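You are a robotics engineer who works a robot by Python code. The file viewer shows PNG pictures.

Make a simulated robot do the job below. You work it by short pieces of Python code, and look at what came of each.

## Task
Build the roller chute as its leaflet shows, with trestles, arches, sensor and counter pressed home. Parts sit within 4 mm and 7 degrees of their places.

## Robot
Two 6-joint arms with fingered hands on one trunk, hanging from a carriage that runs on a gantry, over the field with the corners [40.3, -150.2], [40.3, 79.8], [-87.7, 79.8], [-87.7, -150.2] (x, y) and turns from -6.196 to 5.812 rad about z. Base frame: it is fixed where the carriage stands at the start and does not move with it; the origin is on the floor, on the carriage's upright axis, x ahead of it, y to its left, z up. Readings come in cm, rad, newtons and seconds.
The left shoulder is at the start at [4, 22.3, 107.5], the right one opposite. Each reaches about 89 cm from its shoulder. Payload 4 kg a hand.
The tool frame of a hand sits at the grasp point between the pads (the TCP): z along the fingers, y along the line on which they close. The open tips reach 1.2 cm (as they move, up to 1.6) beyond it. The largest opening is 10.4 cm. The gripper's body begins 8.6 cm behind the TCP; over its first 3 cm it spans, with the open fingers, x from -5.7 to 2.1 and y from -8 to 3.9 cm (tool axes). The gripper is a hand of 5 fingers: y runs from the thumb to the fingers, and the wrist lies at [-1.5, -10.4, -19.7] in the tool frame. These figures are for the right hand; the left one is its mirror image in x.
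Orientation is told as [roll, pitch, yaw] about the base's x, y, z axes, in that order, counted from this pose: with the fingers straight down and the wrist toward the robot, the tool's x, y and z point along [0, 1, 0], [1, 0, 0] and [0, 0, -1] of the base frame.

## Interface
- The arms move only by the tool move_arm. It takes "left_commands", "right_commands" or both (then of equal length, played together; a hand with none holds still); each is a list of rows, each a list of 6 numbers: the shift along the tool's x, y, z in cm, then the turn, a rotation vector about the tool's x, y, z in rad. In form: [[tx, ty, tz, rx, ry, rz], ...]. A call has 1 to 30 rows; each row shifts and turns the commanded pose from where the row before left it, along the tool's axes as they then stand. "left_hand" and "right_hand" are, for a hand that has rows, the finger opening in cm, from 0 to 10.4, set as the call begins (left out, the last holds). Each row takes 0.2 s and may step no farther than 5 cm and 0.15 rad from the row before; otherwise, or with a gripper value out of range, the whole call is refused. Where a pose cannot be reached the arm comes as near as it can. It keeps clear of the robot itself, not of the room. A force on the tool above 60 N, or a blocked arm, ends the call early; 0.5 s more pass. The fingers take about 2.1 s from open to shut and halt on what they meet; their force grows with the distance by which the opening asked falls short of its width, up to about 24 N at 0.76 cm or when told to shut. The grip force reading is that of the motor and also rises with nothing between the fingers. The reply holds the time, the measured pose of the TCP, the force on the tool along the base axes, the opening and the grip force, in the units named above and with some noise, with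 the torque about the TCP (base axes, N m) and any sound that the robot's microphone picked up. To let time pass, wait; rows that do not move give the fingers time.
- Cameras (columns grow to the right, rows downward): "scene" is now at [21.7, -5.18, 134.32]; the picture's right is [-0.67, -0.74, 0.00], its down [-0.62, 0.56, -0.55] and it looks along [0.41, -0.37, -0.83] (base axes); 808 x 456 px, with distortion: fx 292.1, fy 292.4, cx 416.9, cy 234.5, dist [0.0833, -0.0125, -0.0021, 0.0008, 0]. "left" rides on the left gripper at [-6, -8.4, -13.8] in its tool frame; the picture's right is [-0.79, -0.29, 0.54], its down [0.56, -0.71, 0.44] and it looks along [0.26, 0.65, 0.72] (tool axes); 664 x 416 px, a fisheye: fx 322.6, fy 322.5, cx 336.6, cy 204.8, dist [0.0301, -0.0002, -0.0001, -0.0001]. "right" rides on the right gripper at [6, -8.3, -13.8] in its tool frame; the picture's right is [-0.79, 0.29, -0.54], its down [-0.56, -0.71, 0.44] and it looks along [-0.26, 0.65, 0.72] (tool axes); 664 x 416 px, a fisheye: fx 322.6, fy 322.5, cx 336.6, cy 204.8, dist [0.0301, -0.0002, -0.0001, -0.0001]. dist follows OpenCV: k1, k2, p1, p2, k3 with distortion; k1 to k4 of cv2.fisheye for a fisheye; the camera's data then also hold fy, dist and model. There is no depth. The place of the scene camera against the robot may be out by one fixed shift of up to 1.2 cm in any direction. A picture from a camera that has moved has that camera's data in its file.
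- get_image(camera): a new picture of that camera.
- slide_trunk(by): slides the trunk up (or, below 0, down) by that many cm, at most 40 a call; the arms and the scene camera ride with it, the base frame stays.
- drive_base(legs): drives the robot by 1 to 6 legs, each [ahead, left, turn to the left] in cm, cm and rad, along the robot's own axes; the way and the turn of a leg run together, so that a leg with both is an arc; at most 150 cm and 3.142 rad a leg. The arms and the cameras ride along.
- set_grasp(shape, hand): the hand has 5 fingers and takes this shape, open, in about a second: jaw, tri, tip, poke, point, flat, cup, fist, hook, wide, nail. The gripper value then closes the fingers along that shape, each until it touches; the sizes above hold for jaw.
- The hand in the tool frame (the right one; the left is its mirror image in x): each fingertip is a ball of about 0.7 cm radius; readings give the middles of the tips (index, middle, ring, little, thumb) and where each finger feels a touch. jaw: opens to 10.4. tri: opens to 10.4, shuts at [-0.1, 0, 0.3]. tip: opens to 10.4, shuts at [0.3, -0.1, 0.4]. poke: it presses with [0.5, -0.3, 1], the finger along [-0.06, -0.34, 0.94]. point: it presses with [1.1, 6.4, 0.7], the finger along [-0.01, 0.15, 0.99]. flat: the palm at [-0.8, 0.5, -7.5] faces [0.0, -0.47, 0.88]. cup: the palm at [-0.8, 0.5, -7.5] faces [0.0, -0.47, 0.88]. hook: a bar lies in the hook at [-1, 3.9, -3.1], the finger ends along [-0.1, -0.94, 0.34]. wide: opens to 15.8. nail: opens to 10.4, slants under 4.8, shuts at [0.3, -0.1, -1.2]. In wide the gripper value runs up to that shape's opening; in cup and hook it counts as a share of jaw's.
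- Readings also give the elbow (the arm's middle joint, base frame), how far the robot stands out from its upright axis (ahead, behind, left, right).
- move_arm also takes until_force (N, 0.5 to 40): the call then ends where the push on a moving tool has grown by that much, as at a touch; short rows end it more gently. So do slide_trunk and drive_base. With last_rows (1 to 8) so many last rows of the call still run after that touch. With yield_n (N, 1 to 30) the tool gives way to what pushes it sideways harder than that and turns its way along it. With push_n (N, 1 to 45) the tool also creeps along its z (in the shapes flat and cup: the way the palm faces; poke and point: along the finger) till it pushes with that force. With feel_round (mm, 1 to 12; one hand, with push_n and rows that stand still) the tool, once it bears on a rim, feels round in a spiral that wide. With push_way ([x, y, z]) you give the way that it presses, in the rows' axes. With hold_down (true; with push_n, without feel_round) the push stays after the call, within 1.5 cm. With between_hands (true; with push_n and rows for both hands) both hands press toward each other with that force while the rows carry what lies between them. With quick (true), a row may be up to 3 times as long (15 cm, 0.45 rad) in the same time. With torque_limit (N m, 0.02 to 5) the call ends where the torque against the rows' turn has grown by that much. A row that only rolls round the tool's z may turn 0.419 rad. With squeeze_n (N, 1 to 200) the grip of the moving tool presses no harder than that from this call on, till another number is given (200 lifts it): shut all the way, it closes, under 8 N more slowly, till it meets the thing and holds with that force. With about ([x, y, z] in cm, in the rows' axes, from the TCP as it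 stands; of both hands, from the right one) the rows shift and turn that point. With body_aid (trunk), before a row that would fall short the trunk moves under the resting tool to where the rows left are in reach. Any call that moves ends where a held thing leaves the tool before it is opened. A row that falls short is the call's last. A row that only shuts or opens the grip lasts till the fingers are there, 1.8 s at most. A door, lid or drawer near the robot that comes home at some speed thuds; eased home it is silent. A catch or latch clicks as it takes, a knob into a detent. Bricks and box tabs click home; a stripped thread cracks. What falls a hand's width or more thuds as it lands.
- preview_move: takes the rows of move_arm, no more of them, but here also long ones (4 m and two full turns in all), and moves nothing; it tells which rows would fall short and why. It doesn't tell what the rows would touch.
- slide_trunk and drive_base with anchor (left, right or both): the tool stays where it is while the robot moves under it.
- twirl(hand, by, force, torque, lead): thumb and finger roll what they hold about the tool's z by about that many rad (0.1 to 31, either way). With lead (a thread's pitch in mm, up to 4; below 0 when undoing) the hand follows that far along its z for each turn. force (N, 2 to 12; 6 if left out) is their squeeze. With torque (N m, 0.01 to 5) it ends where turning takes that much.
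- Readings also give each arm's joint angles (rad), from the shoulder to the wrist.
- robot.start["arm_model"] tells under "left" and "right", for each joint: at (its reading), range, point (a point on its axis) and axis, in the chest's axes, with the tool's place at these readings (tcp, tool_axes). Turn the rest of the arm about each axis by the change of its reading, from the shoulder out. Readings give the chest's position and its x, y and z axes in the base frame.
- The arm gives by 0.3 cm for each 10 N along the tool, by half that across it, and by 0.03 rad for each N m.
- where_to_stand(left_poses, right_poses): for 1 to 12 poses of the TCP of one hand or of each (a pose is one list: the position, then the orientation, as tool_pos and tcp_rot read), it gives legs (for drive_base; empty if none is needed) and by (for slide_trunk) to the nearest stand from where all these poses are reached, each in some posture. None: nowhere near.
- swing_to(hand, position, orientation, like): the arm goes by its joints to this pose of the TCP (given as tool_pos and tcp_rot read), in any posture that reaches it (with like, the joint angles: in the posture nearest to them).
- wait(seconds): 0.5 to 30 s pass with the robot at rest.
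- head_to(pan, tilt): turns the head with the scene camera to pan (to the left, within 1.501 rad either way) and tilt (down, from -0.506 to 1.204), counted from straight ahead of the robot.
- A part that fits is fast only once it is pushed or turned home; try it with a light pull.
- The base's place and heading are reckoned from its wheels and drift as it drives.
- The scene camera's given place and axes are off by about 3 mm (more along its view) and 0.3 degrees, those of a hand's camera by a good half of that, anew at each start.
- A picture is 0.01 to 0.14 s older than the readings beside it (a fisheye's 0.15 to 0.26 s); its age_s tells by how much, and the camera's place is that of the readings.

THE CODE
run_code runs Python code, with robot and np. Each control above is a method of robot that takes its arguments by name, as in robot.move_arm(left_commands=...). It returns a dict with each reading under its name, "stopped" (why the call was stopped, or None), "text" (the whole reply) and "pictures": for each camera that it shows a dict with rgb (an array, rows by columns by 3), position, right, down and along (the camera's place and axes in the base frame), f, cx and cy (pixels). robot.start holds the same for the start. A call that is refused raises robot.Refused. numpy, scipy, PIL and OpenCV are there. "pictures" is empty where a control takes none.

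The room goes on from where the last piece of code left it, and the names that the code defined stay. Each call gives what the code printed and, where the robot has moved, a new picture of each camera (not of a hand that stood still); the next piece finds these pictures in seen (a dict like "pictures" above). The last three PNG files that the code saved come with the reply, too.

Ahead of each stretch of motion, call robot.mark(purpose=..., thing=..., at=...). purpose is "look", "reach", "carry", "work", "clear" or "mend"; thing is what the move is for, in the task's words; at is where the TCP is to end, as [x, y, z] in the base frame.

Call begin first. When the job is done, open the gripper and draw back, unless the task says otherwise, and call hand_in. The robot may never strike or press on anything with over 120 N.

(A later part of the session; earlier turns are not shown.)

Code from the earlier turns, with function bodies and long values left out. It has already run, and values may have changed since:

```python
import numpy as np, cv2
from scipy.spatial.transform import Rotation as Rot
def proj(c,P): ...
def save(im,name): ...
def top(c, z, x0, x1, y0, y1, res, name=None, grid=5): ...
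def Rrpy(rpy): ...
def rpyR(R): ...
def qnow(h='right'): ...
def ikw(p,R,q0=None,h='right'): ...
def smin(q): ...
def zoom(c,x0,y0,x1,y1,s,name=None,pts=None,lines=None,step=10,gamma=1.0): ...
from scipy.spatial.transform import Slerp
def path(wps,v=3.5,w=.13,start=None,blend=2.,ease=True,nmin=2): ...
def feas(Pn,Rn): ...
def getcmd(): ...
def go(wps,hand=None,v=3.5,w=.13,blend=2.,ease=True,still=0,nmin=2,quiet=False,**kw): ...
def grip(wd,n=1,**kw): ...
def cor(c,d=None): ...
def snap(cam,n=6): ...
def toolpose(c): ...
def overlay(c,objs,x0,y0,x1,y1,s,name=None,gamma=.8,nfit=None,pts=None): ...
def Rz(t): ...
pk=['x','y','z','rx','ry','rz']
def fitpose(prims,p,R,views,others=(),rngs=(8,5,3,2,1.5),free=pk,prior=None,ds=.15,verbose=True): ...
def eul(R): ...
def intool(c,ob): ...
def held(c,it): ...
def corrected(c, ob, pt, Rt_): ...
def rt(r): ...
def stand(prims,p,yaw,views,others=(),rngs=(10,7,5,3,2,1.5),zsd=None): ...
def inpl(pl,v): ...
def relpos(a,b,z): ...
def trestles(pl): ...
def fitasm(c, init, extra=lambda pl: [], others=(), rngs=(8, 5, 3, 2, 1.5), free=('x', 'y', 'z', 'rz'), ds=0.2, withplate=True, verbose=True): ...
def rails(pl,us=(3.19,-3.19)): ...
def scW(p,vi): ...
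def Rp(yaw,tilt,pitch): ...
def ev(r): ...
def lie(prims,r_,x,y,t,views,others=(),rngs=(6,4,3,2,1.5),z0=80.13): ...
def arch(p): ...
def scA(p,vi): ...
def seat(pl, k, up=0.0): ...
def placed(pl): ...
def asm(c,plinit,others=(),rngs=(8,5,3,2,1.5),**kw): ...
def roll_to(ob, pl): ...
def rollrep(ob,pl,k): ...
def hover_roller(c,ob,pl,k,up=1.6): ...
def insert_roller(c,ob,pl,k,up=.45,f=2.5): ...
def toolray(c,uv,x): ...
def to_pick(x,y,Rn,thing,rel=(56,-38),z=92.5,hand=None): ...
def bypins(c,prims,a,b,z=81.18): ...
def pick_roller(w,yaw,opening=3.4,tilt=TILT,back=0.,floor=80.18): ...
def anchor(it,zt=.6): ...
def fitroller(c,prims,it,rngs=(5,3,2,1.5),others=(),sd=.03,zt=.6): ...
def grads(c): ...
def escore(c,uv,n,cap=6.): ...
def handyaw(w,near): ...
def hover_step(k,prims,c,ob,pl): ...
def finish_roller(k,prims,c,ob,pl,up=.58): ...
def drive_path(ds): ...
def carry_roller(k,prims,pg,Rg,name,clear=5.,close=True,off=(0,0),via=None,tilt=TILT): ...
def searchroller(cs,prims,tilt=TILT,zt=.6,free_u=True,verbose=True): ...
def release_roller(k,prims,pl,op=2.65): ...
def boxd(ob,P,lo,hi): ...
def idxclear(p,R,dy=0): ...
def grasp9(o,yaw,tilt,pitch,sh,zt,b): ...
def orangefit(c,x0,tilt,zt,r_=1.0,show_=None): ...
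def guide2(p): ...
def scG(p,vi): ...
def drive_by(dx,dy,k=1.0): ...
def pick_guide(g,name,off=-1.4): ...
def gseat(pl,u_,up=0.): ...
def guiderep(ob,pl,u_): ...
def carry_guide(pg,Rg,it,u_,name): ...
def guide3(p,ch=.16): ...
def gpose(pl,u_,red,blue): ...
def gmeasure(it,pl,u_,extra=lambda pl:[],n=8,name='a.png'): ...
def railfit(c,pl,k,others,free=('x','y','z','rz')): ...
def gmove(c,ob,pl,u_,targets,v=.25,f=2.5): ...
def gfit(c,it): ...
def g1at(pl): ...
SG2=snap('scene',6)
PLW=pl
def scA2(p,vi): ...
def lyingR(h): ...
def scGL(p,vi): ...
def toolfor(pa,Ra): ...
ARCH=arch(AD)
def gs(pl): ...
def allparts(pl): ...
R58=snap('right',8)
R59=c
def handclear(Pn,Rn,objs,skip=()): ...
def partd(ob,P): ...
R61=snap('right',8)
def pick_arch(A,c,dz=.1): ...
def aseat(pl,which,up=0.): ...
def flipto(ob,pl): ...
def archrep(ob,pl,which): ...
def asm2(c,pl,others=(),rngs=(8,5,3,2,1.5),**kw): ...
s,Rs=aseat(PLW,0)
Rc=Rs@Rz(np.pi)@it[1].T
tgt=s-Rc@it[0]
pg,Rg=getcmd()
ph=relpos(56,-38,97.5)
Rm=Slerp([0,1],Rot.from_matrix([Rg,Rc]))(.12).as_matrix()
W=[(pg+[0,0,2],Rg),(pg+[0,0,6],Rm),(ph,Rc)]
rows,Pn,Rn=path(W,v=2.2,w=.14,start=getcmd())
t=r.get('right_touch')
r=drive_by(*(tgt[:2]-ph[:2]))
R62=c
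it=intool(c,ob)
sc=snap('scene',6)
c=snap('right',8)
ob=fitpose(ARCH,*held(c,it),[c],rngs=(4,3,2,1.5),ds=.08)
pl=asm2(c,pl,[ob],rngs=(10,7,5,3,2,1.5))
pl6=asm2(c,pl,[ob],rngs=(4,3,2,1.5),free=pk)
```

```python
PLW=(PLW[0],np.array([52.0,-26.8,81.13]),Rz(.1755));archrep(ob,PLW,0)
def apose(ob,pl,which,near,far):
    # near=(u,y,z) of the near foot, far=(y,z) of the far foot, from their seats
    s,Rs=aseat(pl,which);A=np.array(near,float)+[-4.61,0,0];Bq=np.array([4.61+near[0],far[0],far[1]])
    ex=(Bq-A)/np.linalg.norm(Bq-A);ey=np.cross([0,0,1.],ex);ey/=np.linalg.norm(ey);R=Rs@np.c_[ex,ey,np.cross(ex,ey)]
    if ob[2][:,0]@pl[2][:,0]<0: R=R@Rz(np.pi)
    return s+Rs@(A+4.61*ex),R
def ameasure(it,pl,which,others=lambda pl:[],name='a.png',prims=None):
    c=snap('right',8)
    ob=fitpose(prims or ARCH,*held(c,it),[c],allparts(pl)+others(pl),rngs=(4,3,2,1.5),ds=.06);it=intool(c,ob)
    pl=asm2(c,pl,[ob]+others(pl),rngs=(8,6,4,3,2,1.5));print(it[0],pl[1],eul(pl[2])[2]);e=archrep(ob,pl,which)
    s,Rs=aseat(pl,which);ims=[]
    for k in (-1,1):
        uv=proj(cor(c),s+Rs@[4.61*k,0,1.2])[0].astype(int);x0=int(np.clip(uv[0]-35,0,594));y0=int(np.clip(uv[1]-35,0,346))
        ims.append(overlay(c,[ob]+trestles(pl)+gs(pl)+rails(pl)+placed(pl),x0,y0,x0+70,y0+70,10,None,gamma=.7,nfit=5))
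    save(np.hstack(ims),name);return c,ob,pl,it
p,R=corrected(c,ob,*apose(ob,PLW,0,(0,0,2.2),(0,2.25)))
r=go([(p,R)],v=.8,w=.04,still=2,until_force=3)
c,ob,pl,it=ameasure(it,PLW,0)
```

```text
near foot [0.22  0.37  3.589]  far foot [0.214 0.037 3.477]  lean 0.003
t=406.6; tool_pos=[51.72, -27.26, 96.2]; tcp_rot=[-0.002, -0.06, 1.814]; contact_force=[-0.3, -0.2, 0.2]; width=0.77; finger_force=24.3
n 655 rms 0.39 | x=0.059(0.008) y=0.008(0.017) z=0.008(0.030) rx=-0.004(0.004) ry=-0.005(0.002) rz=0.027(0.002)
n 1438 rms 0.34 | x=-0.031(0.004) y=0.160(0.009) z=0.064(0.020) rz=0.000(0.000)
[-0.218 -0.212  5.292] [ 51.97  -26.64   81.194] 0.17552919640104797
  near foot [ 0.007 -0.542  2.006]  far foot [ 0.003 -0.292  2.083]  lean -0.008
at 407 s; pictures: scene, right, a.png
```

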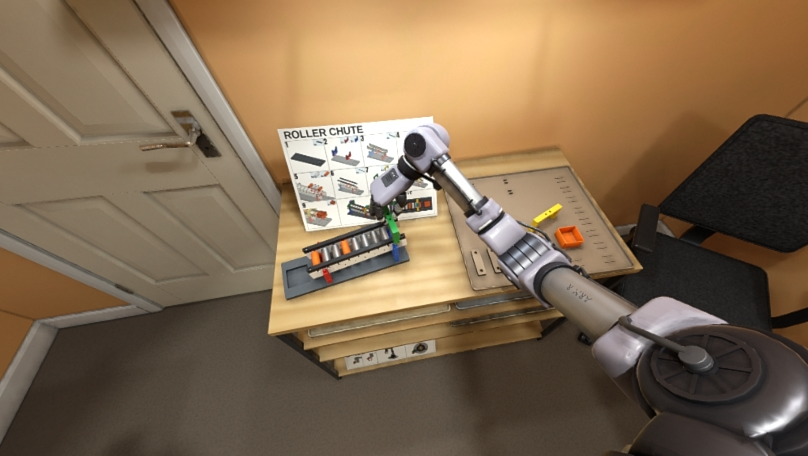

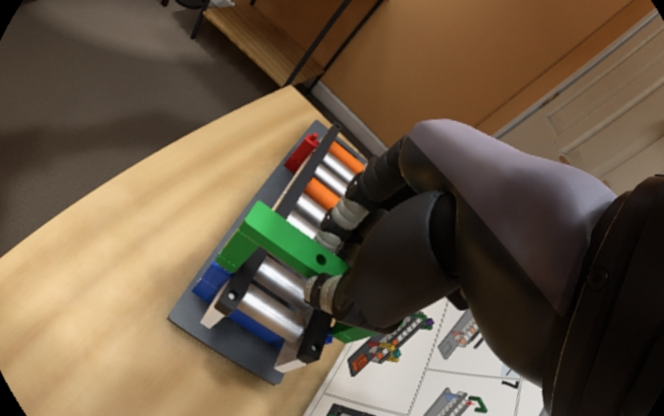

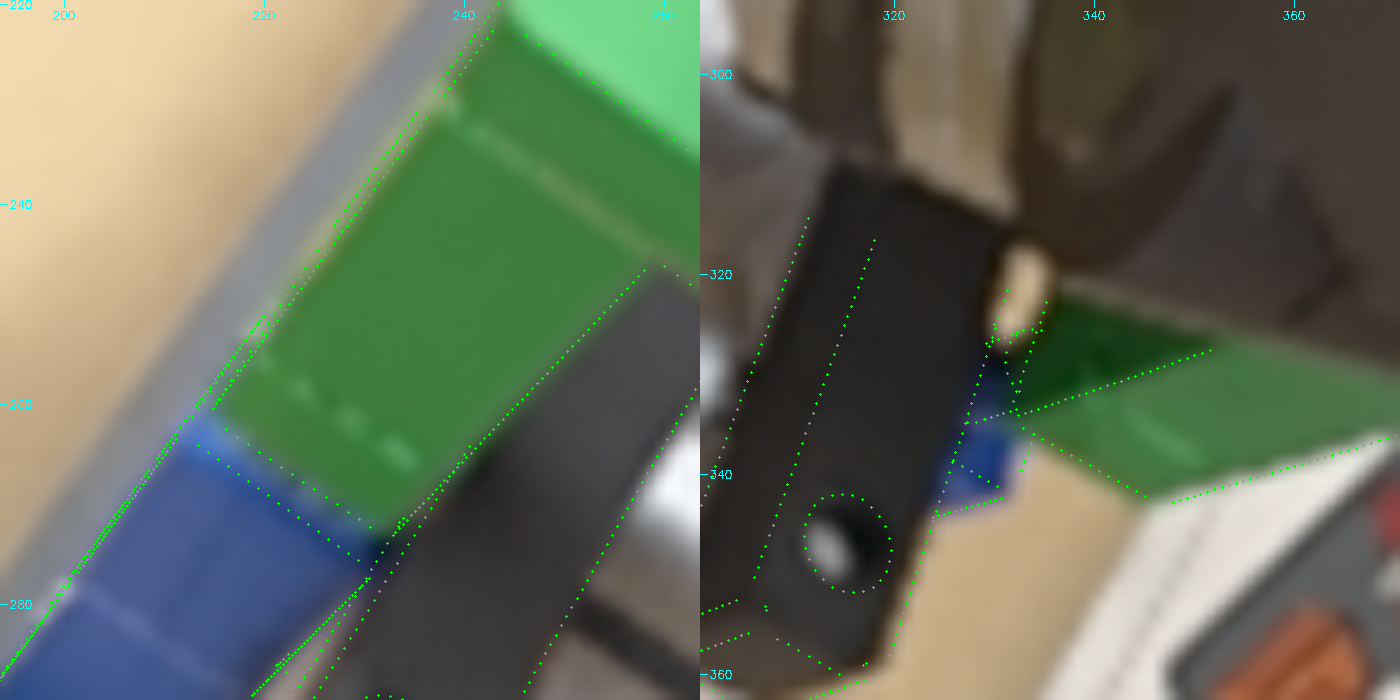

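```python
R63=c
def gmask(k): 
    im=k['rgb'].astype(float);return np.clip((im[...,1]-np.maximum(im[...,0],im[...,2]))/(im.sum(2)+60)*900,0,255)
m=np.dstack([gmask(R62),gmask(R63),gmask(R63)]).astype(np.uint8)
a=cv2.resize(m[185:355,205:395],None,fx=5,fy=5,interpolation=cv2.INTER_CUBIC);save(a,'b.png')
overlay(c,[ob],205,185,395,355,6,'a.png')
```

```text
at 407 s; pictures: b.png, a.png
```

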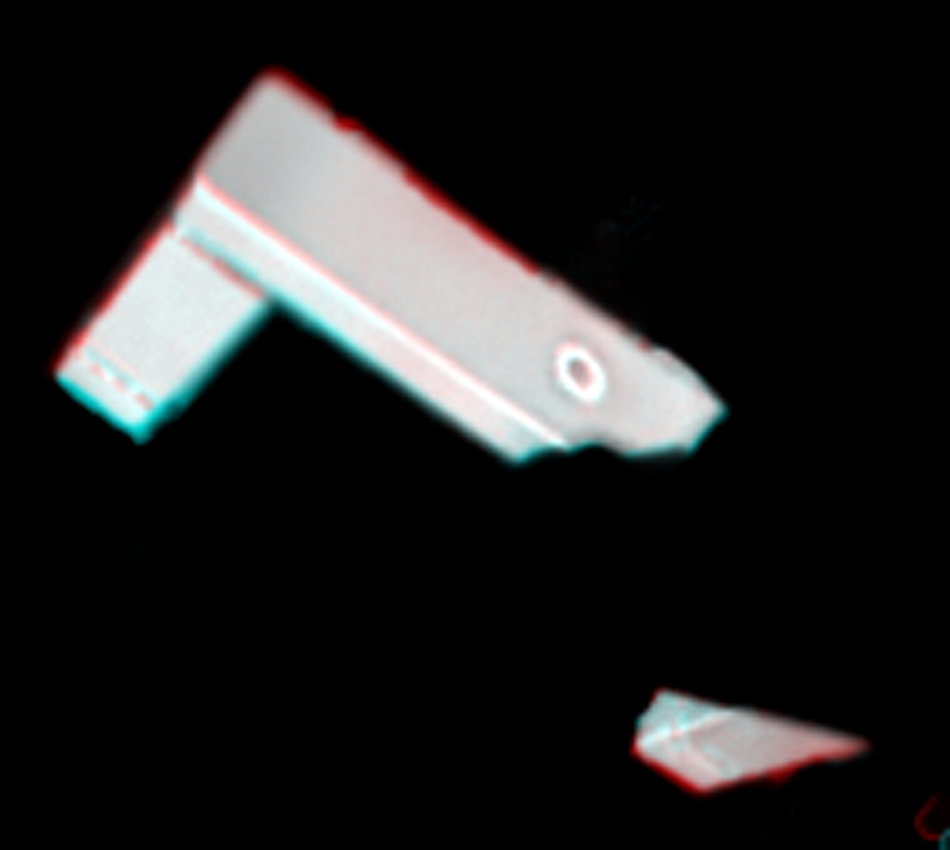

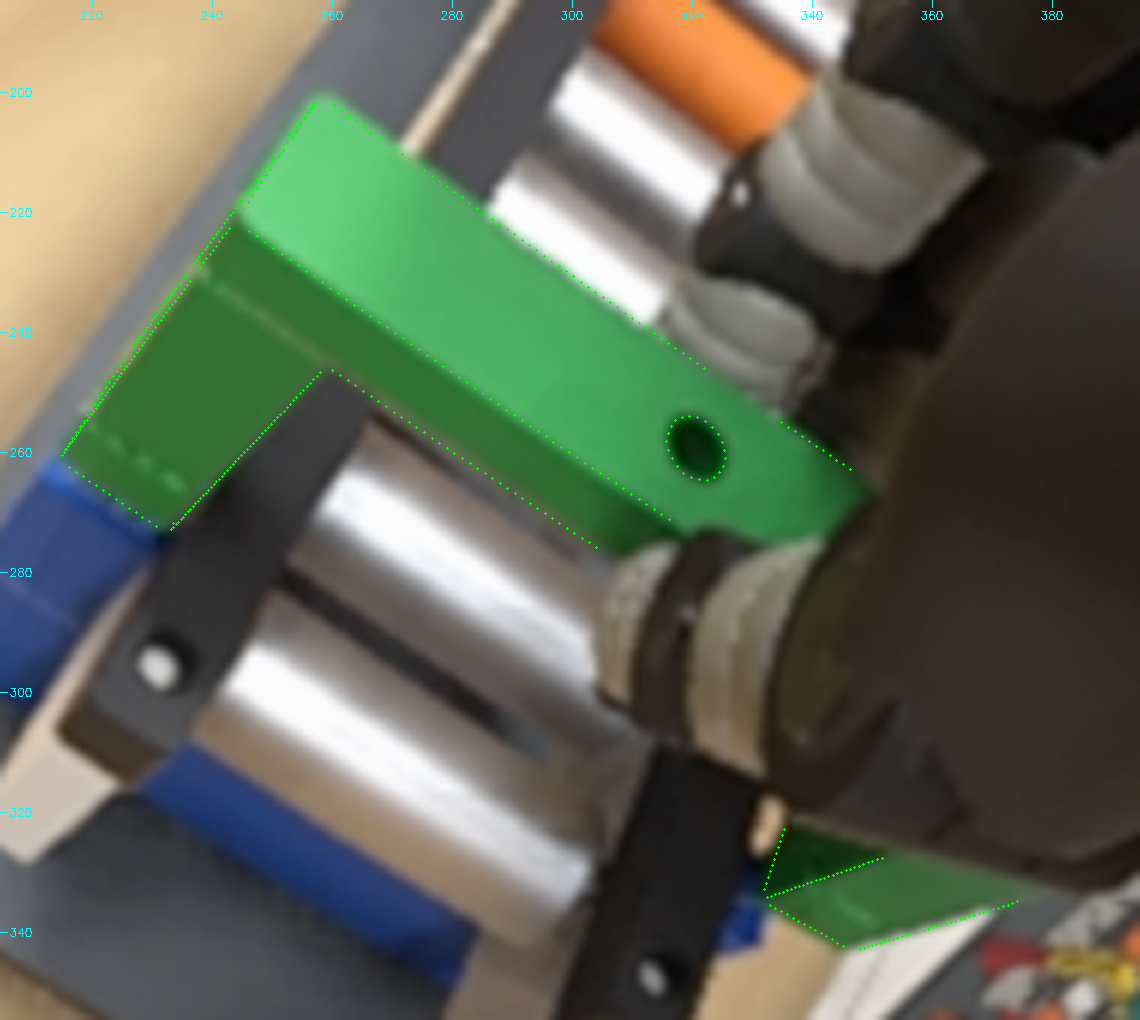

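```python
def amove(c,ob,pl,which,targets,v=.25,f=3,still=1,w=.015):
    W=[corrected(c,ob,*apose(ob,pl,which,*t)) for t in targets]
    r=go(W,v=v,w=w,until_force=f,ease=False,blend=0,still=still);print('torque',r.get('right_torque'),[l for l in r['text'].split('\n') if 'heard' in l]);return r
r=amove(c,ob,pl,0,[((0,-.15,1.75),(-.12,1.85)),((0,-.12,1.25),(-.12,1.38))],v=.4)
c,ob,pl,it=ameasure(it,pl,0)
```

```text
t=407.8; tool_pos=[51.64, -26.91, 95.42]; tcp_rot=[-0.007, -0.072, 1.787]; contact_force=[-0.3, 0.3, 0.6]; width=0.77; finger_force=24.5
torque [0.0, 0.01, -0.03] []
n 647 rms 0.38 | x=0.012(0.008) y=0.008(0.018) z=0.019(0.031) rx=0.003(0.004) ry=-0.004(0.002) rz=-0.000(0.002)
n 1476 rms 0.35 | x=-0.057(0.004) y=0.059(0.009) z=-0.077(0.019) rz=-0.001(0.000)
[-0.231 -0.206  5.273] [ 51.906 -26.582  81.117] 0.1748523143183433
  near foot [ 0.095 -0.055  1.272]  far foot [ 0.093 -0.054  1.444]  lean 0.009
at 408 s; pictures: scene, right, a.png
```

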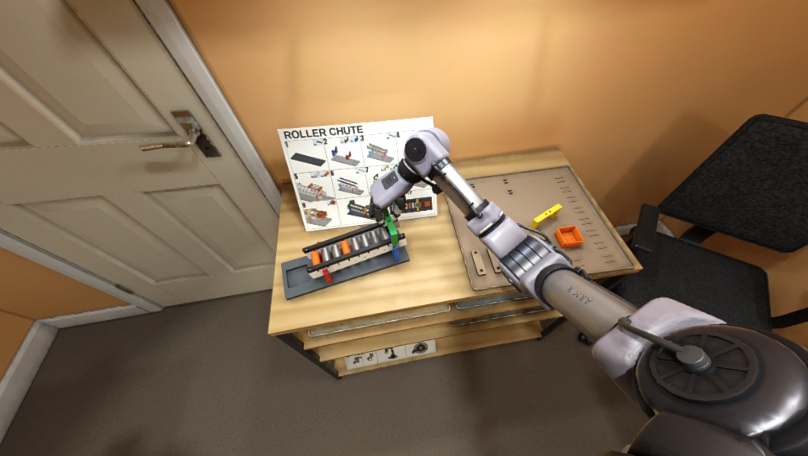

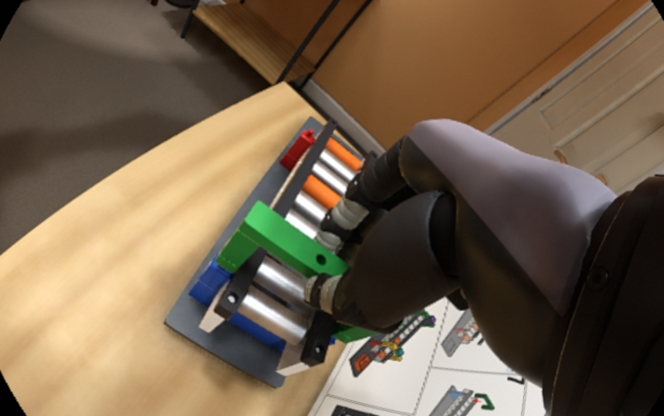

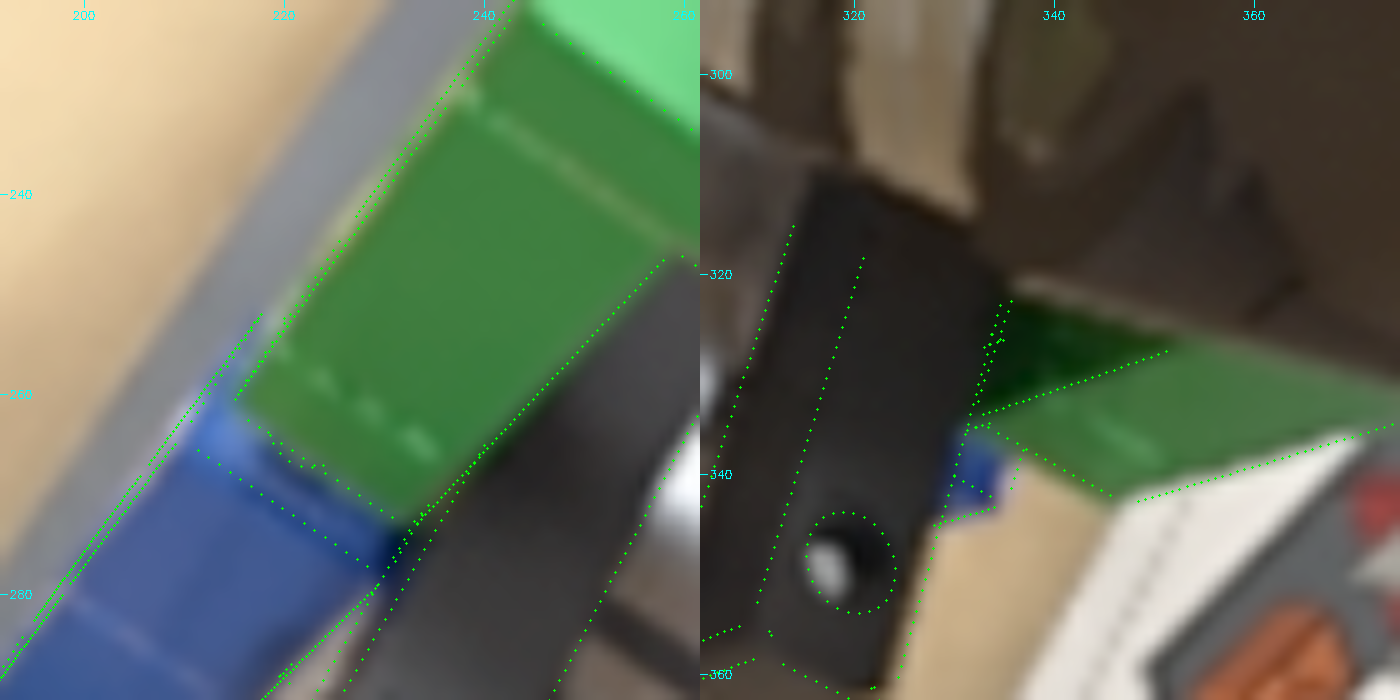

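```python
r=amove(c,ob,pl,0,[((.025,-.02,1.05),(-.02,1.15)),((.025,.0,.8),(.0,.86)),((.025,0,.1),(0,.1))],v=.2,f=4)
c,ob,pl,it=ameasure(it,pl,0)
```

```text
t=409.6; tool_pos=[51.48, -26.88, 94.21]; tcp_rot=[0.008, -0.062, 1.787]; contact_force=[-1.8, -0.9, 0.9]; width=0.77; finger_force=23.9
torque [0.02, -0.02, -0.02] []
n 610 rms 0.36 | x=0.008(0.008) y=0.032(0.017) z=0.042(0.032) rx=0.012(0.004) ry=-0.001(0.002) rz=-0.001(0.002)
n 1465 rms 0.35 | x=-0.126(0.004) y=-0.022(0.009) z=0.028(0.020) rz=0.002(0.000)
[-0.246 -0.174  5.233] [ 51.798 -26.601  81.145] 0.176690565446879
  near foot [ 0.009 -0.039  0.245]  far foot [ 0.008 -0.041  0.317]  lean 0.008
at 410 s; pictures: scene, right, a.png
```

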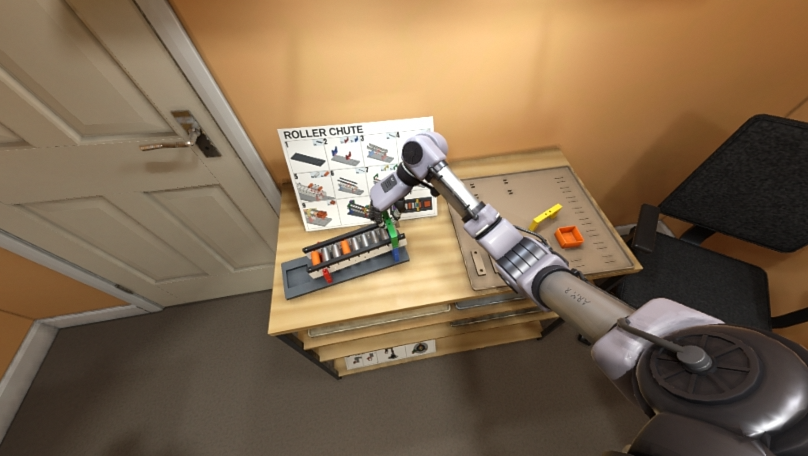

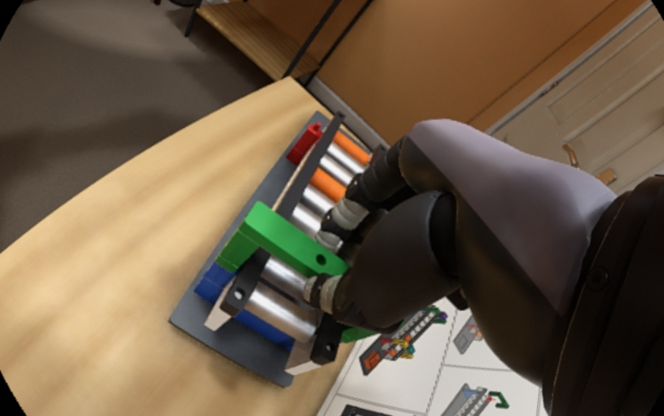

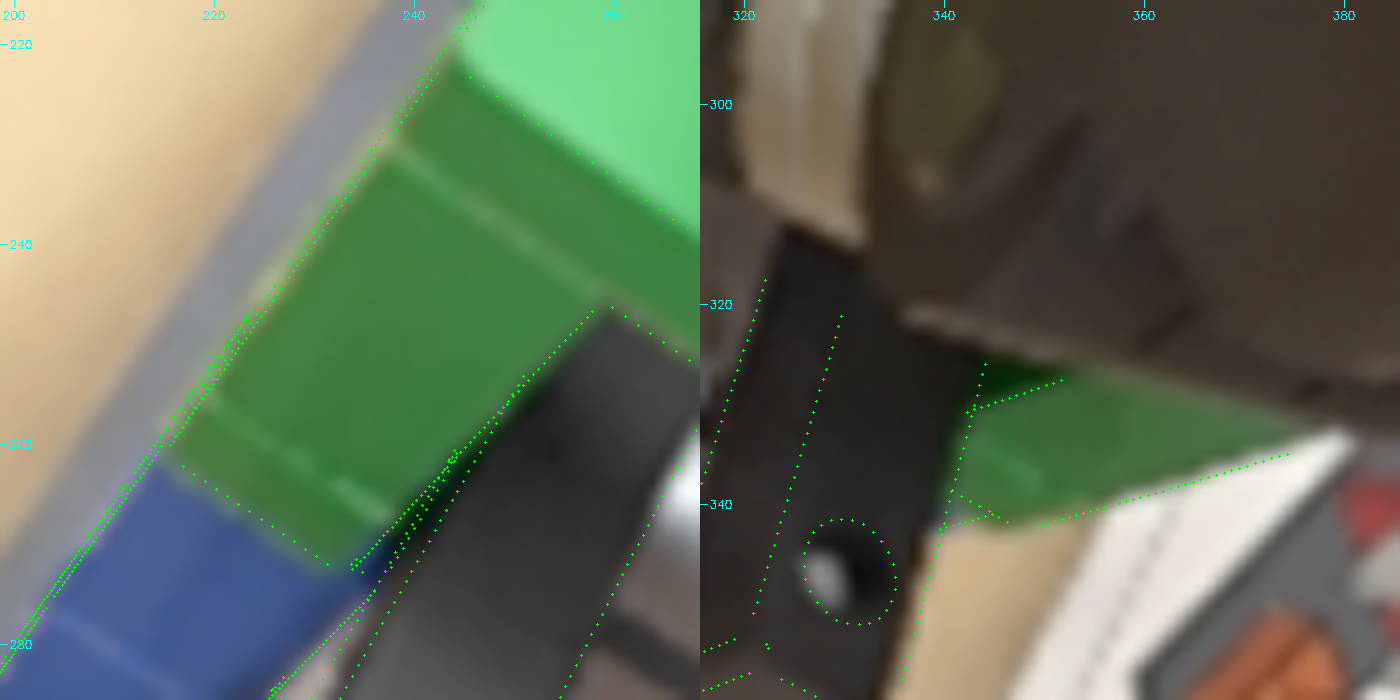

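```python
p,R=getcmd();robot.mark(purpose='work',thing='green arch (press home)',at=(p+[0,0,-.3]).tolist())
r=go([(p+[0,0,-1.2],R)],v=.15,until_force=18,ease=False);rt(r)
c,ob,pl,it=ameasure(it,pl,0)
```

```text
t=411.5; tool_pos=[51.46, -26.87, 94.18]; tcp_rot=[0.004, -0.062, 1.789]; contact_force=[-0.3, -1.3, 3.7]; width=0.81; finger_force=23.7
   >> ['heard: snap', "stopped in row 7 (right hand): the force on the tool changed by as much as was asked; the commanded pose now lies on the row's line, as far along as the tool got"]
t: 411.5
right_tool_pos: [51.46, -26.87, 94.18]
right_tcp_rot: [0.004, -0.062, 1.789]
right_contact_force: [-0.3, -1.3, 3.7]
right_torque: [-0.02, 0.04, -0.01]
right_width: 0.81
right_finger_force: 23.7
right_fingertips: [[0.62, 1.2, 0.41], [-1.05, 1.05, 0.42], [-2.77, -0.49, -6.66], [-4.31, -0.66, -7.02], [-0.09, -1.35, 0.32]]
right_touch: [[0.69, 0.8, 0.38], [-1.0, 0.65, 0.42], -, -, [0.04, -0.9, 0.25]]
heard: snap
stopped in row 7 (right hand): the force on the tool changed by as much as was asked; the commanded pose now lies on the row's line, as far along as the tool got
n 617 rms 0.35 | x=0.008(0.007) y=-0.019(0.016) z=0.054(0.031) rx=0.005(0.004) ry=-0.003(0.002) rz=-0.002(0.002)
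n 1469 rms 0.36 | x=0.049(0.004) y=-0.076(0.009) z=0.148(0.019) rz=0.001(0.000)
[-0.249 -0.191  5.178] [ 51.852 -26.676  81.293] 0.17721577414897557
  near foot [ 0.021 -0.019  0.157]  far foot [ 0.02  -0.026  0.286]  lean 0.012
at 411 s; pictures: scene, a.png
```

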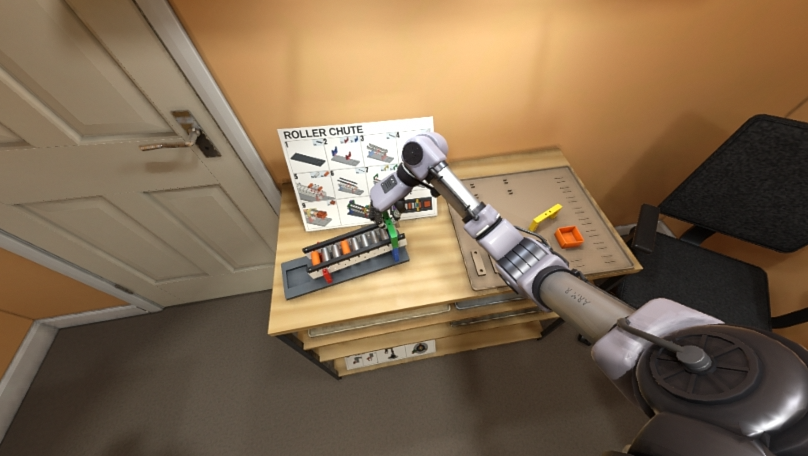

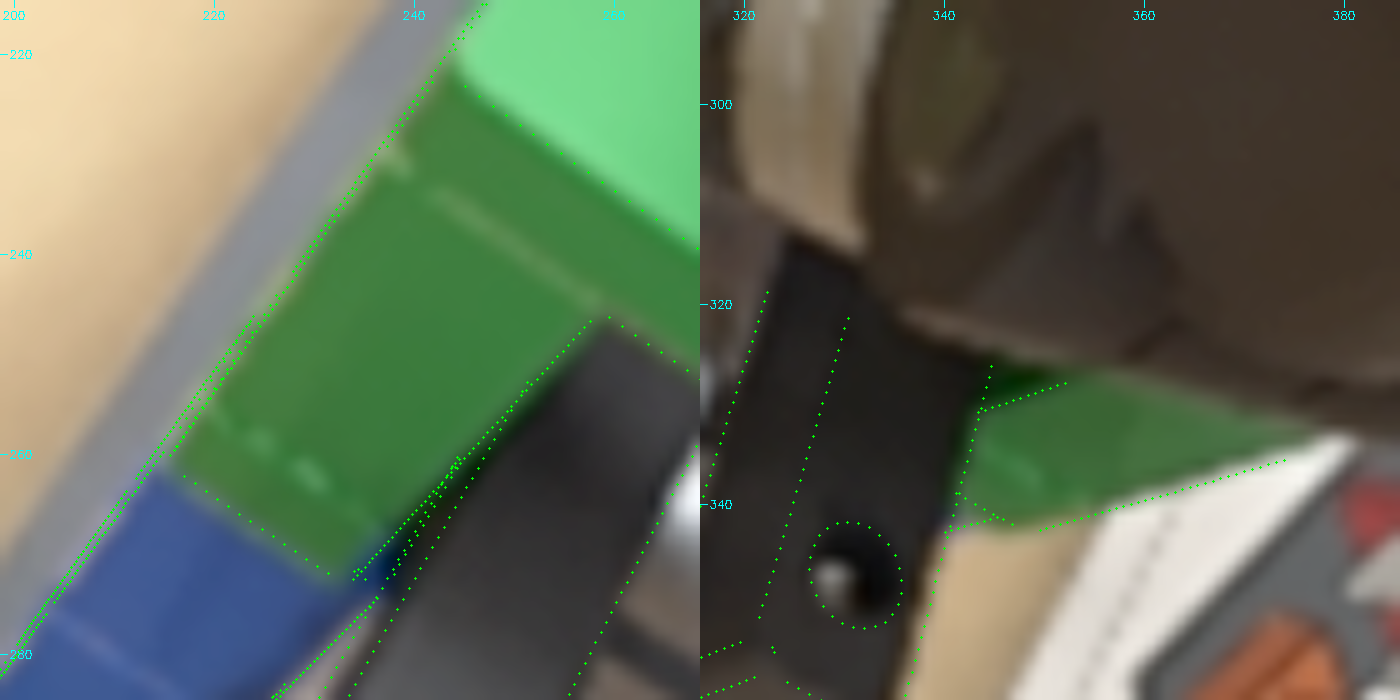

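```python
p,R=getcmd();robot.mark(purpose='clear',thing='green arch',at=(p+[0,0,3.5]).tolist())
r=grip(2.9)
r=go([(p+[0,0,3.6],R)],v=1.8,still=1)
c=snap('right',8);R64=c
s,Rs=aseat(pl,0);g=fitpose(ARCH,s,Rs,[c],allparts(pl),rngs=(5,3,2,1.5),ds=.06);pl=asm2(c,pl,[g],rngs=(6,4,3,2,1.5));archrep(g,pl,0);print(pl[1])
overlay(c,[(ARCH,)+aseat(pl,0)]+allparts(pl),170,190,400,400,5,'a.png',nfit=4)
```

```text
t=413.2; tool_pos=[51.55, -26.8, 94.02]; tcp_rot=[0.013, -0.065, 1.79]; contact_force=[0.8, 0.0, 0.7]; width=2.92; finger_force=0.1
[[0.66, 2.16, 0.36], [-1.04, 2.2, 0.46], [-2.63, -0.69, -5.58], [-4.17, -0.87, -6.22], [-0.01, -2.3, 0.28]] []
t=414.2; tool_pos=[51.45, -26.85, 97.49]; tcp_rot=[0.012, -0.064, 1.79]; contact_force=[0.4, -0.2, 0.7]; width=2.92; finger_force=0.1
n 651 rms 0.33 | x=-0.158(0.008) y=0.011(0.018) z=0.394(0.042) rx=0.021(0.004) ry=-0.010(0.002) rz=0.004(0.002)
n 1537 rms 0.33 | x=-0.176(0.004) y=0.054(0.009) z=0.144(0.019) rz=0.001(0.000)
  near foot [-0.004 -0.055  0.187]  far foot [-0.005 -0.035  0.313]  lean 0.019
[ 51.69  -26.62   81.438]
at 414 s; pictures: scene, right, a.png
```

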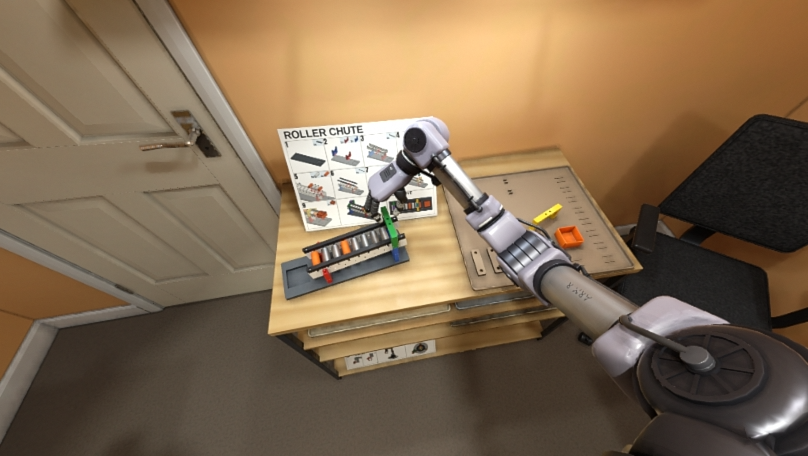

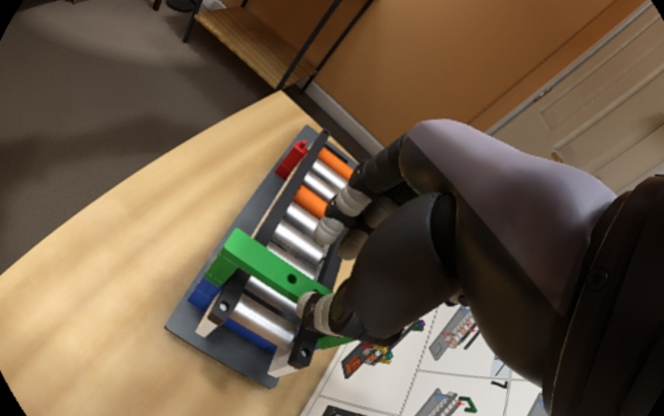

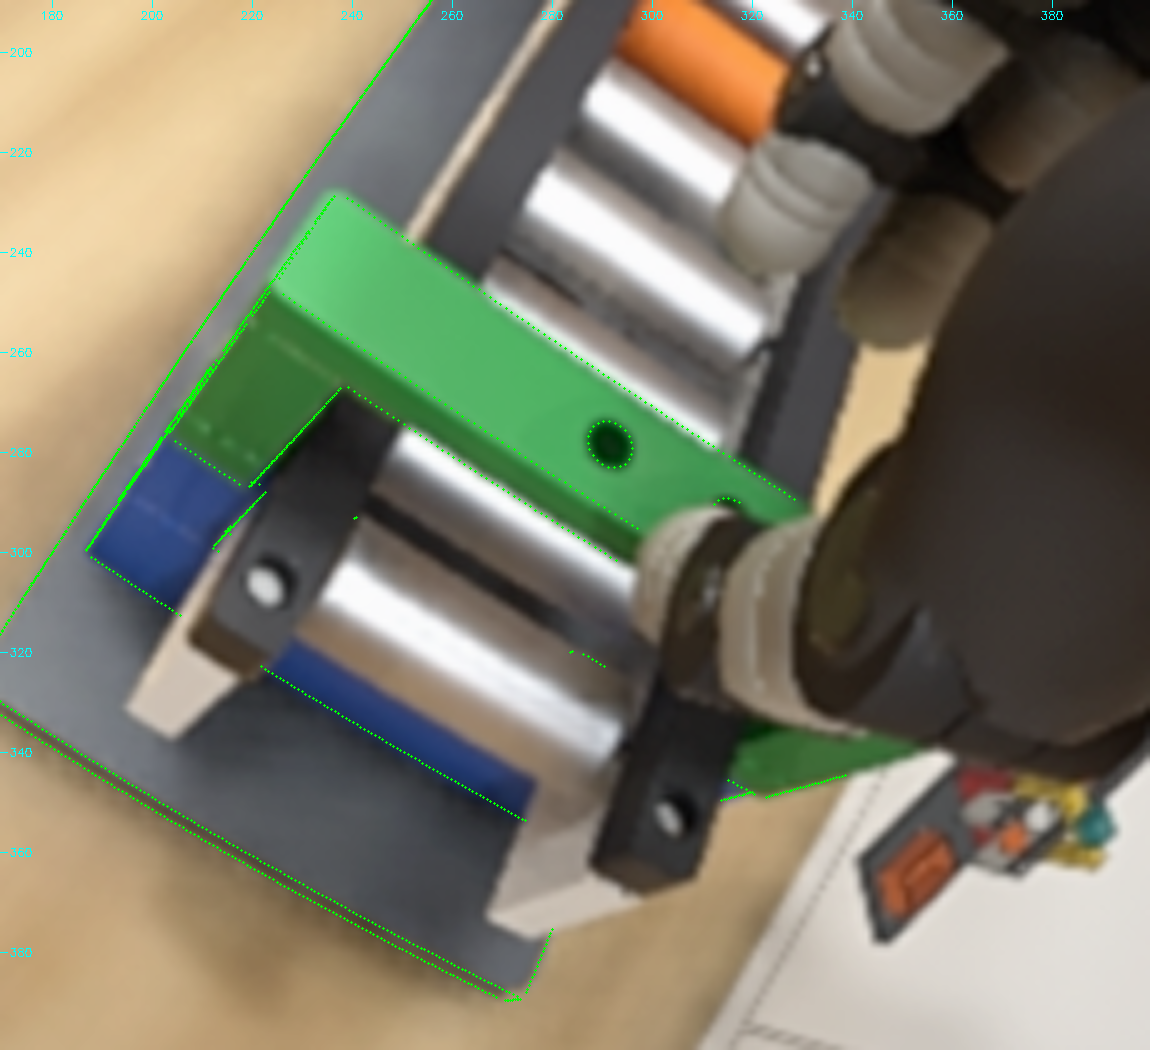

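```python
PLW=(PLW[0],np.array([51.85,-26.68,81.15]),Rz(.176))
YA=(ARCH,np.array([52.8,-75.2,80.15]),Rz(-1.145));Ra=Rrpy([0,-.07,-1.145+np.pi/2])
robot.mark(purpose='reach',thing='yellow arch',at=[52.8,-75.2,85.6])
ph=relpos(56,-38,97.);r=go([(ph,Ra)],v=2.5,w=.14)
r=drive_by(YA[1][0]-ph[0],YA[1][1]-ph[1]);S65=snap('scene',6)
r=go([(YA[1]+[0,0,9.4],Ra)],v=2.5,still=1)
R65=snap('right',8)
YA=stand(ARCH,YA[1],-1.145,[R65],rngs=(10,8,6,4,3,2,1.5));print(YA[1],eul(YA[2]),intool(R65,YA)[0])
overlay(R65,[YA],160,180,440,400,4,'a.png');zoom(S65,100,230,300,370,6,'b.png')
```

```text
t=416.9; tool_pos=[52.11, -26.92, 96.82]; tcp_rot=[0.001, -0.064, 0.423]; contact_force=[-1.0, 0.2, 0.0]; width=2.92; finger_force=0.0
t=419.9; tool_pos=[53.06, -75.04, 96.67]; tcp_rot=[0.001, -0.063, 0.433]; contact_force=[0.3, 0.3, 0.0]; width=2.92; finger_force=0.0
t=421.8; tool_pos=[52.5, -75.16, 89.67]; tcp_rot=[-0.003, -0.067, 0.422]; contact_force=[-0.1, 0.6, -0.4]; width=2.92; finger_force=0.1
n 270 rms 0.36 | x=0.082(0.027) y=0.213(0.008) z=0.084(0.056) rz=0.002(0.003)
[ 52.882 -74.987  80.234] [ 0.     0.    -1.143] [-0.18  -0.575  9.423]
at 422 s; pictures: scene, right, left, a.png, b.png
```

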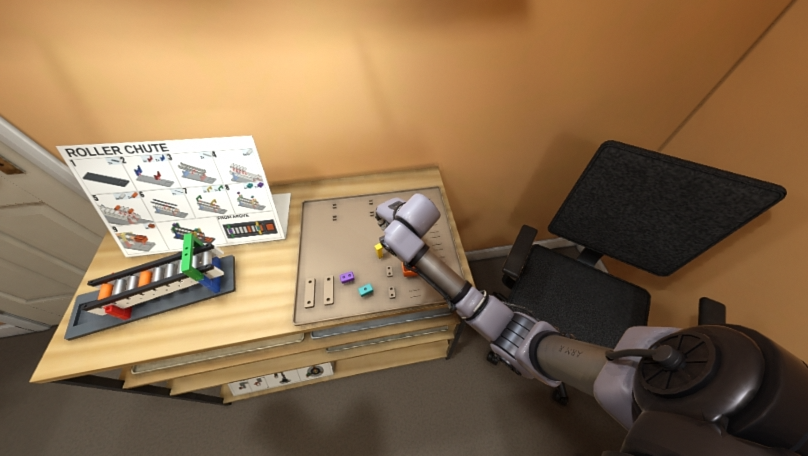

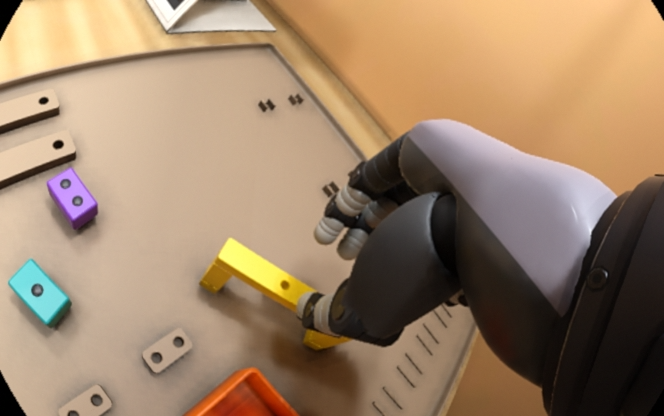

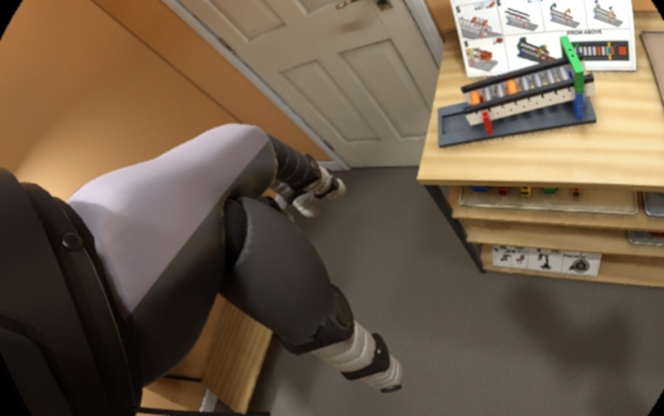

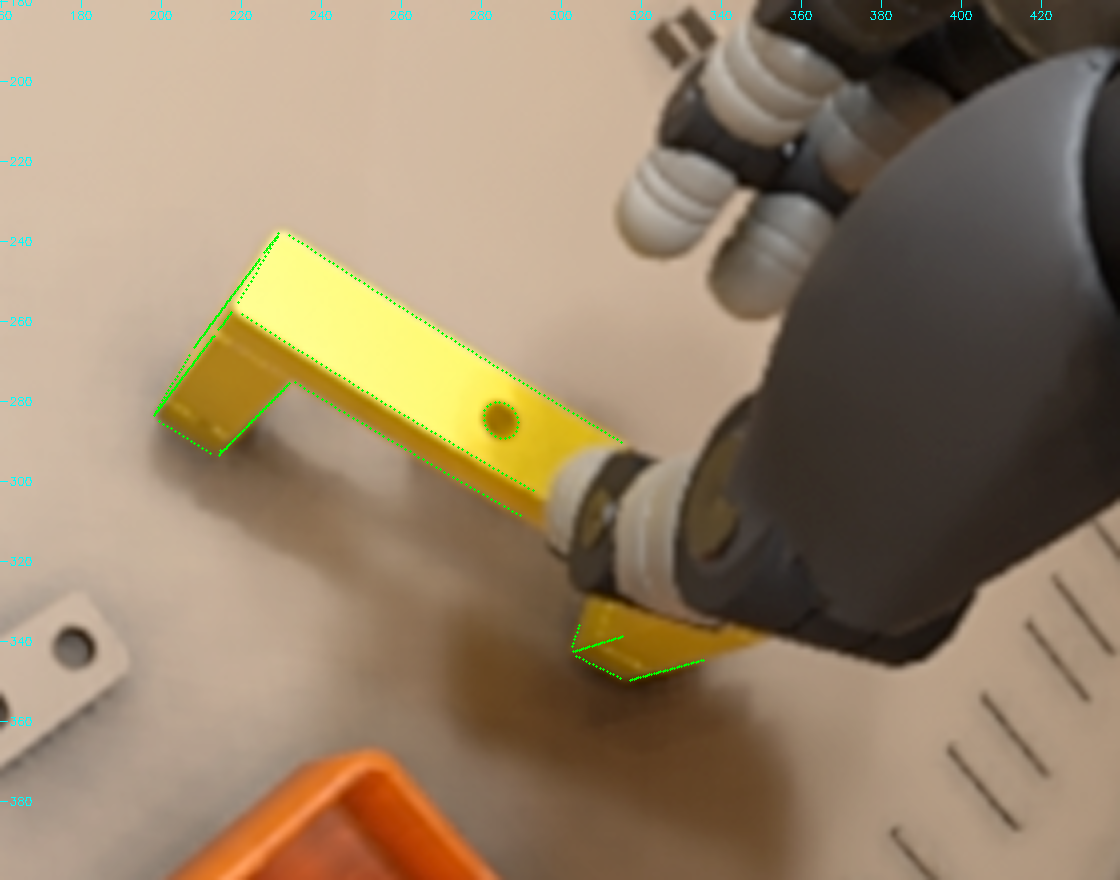

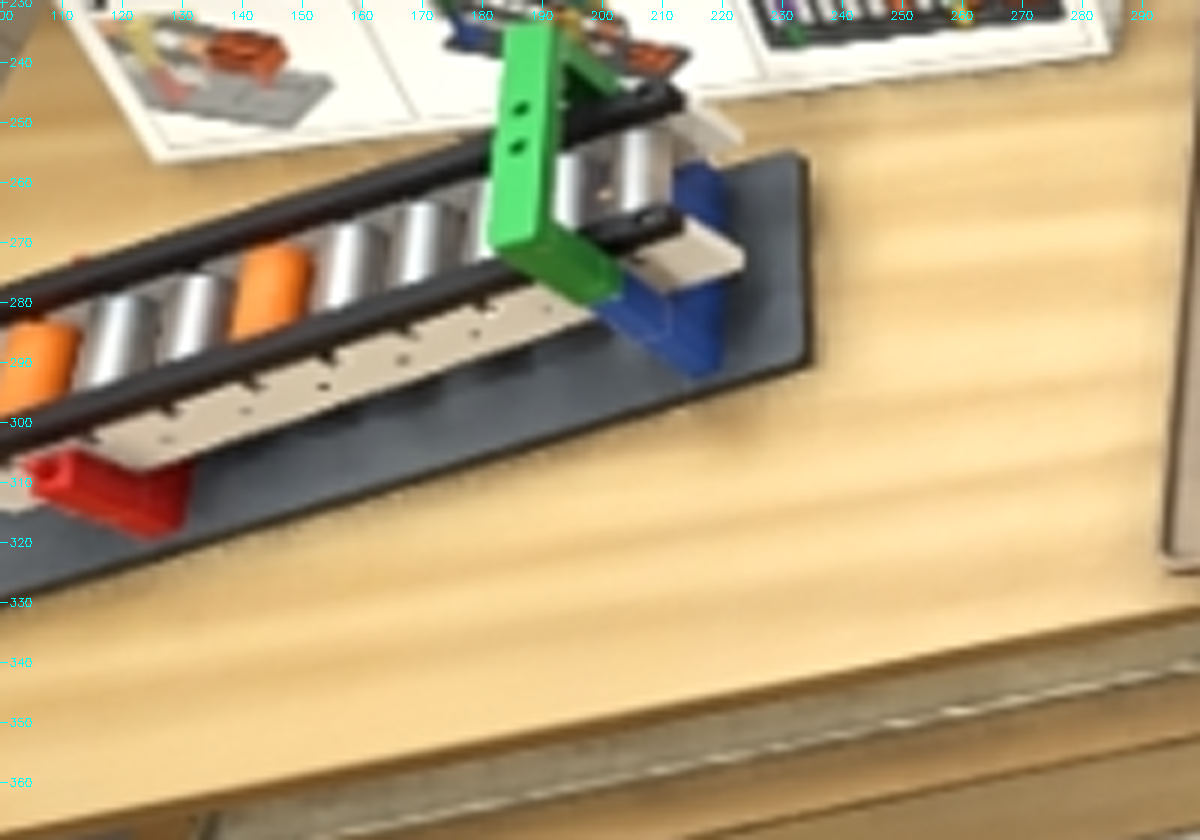

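```python
c,YA=pick_arch(YA,R65,dz=-.17)
r=grip(0,squeeze_n=200);t=r.get('right_touch');assert t and t[0] and t[1] and t[4]
c=snap('right',6);ob=fitpose(ARCH,YA[1],YA[2],[c],rngs=(8,6,4,3,2,1.5),ds=.08,prior={'z':(0,.1),'rx':(0,.03),'ry':(0,.03)});it=intool(c,ob);print(ob[1],eul(ob[2]),it[0])
overlay(c,[ob],180,160,440,380,4,'a.png')
s,Rs=aseat(PLW,1);Rc=Rs@it[1].T
if abs(rpyR(Rc)[2]-1.75)>1: Rc=Rs@Rz(np.pi)@it[1].T
tgt=s-Rc@it[0];print(rpyR(Rc),tgt)
pg,Rg=getcmd();ph=relpos(56,-38,100.8);Rm=Slerp([0,1],Rot.from_matrix([Rg,Rc]))(.1).as_matrix()
W=[(pg+[0,0,2],Rg),(pg+[0,0,6],Rm),(ph,Rc)]
rows,Pn,Rn=path(W,v=2.4,w=.14,start=getcmd());print(len(rows),feas(Pn,Rn));q=qnow()
for a,b in zip(Pn,Rn): q,e,m=ikw(a,b,q)
print(q,smin(q[None]))
```

```text
t=423.9; tool_pos=[52.71, -75.02, 85.65]; tcp_rot=[-0.003, -0.067, 0.422]; contact_force=[-0.3, -0.4, 0.3]; width=2.92; finger_force=0.0
None
n 226 rms 0.38 | x=-0.087(0.044) y=-0.158(0.015) z=-0.133(0.063) rz=-0.008(0.005)
top in tool [-0.211 -0.132 -0.017]
t=425.4; tool_pos=[52.74, -75.05, 85.6]; tcp_rot=[-0.003, -0.067, 0.422]; contact_force=[0.2, 1.4, 0.2]; width=0.89; finger_force=24.1
[[0.6, 1.02, 0.34], [-1.06, 0.98, 0.44], [-2.64, -0.71, -6.0], [-4.22, -1.01, -6.52], [0.0, -1.51, 0.31]] [('right_touch', [[0.68, 0.63, 0.31], [-1.0, 0.48, 0.35], None, None, [0.07, -0.98, 0.29]])]
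n 481 rms 0.39 | x=0.075(0.022) y=-0.018(0.009) z=0.151(0.035) rx=-0.010(0.003) ry=-0.005(0.004) rz=-0.020(0.003)
[ 52.871 -75.164  80.252] [ 0.    -0.011 -1.171] [-0.224 -0.364  5.256]
[ 0.008 -0.067  1.77 ] [48.256 -7.508 91.98 ]
13 (np.float64(0.30356003996135184), np.float64(0.0023012010240858307))
[ 0.58   0.592  1.529  1.202 -1.704 -0.858] [9.942]
at 425 s; pictures: scene, right, a.png
```

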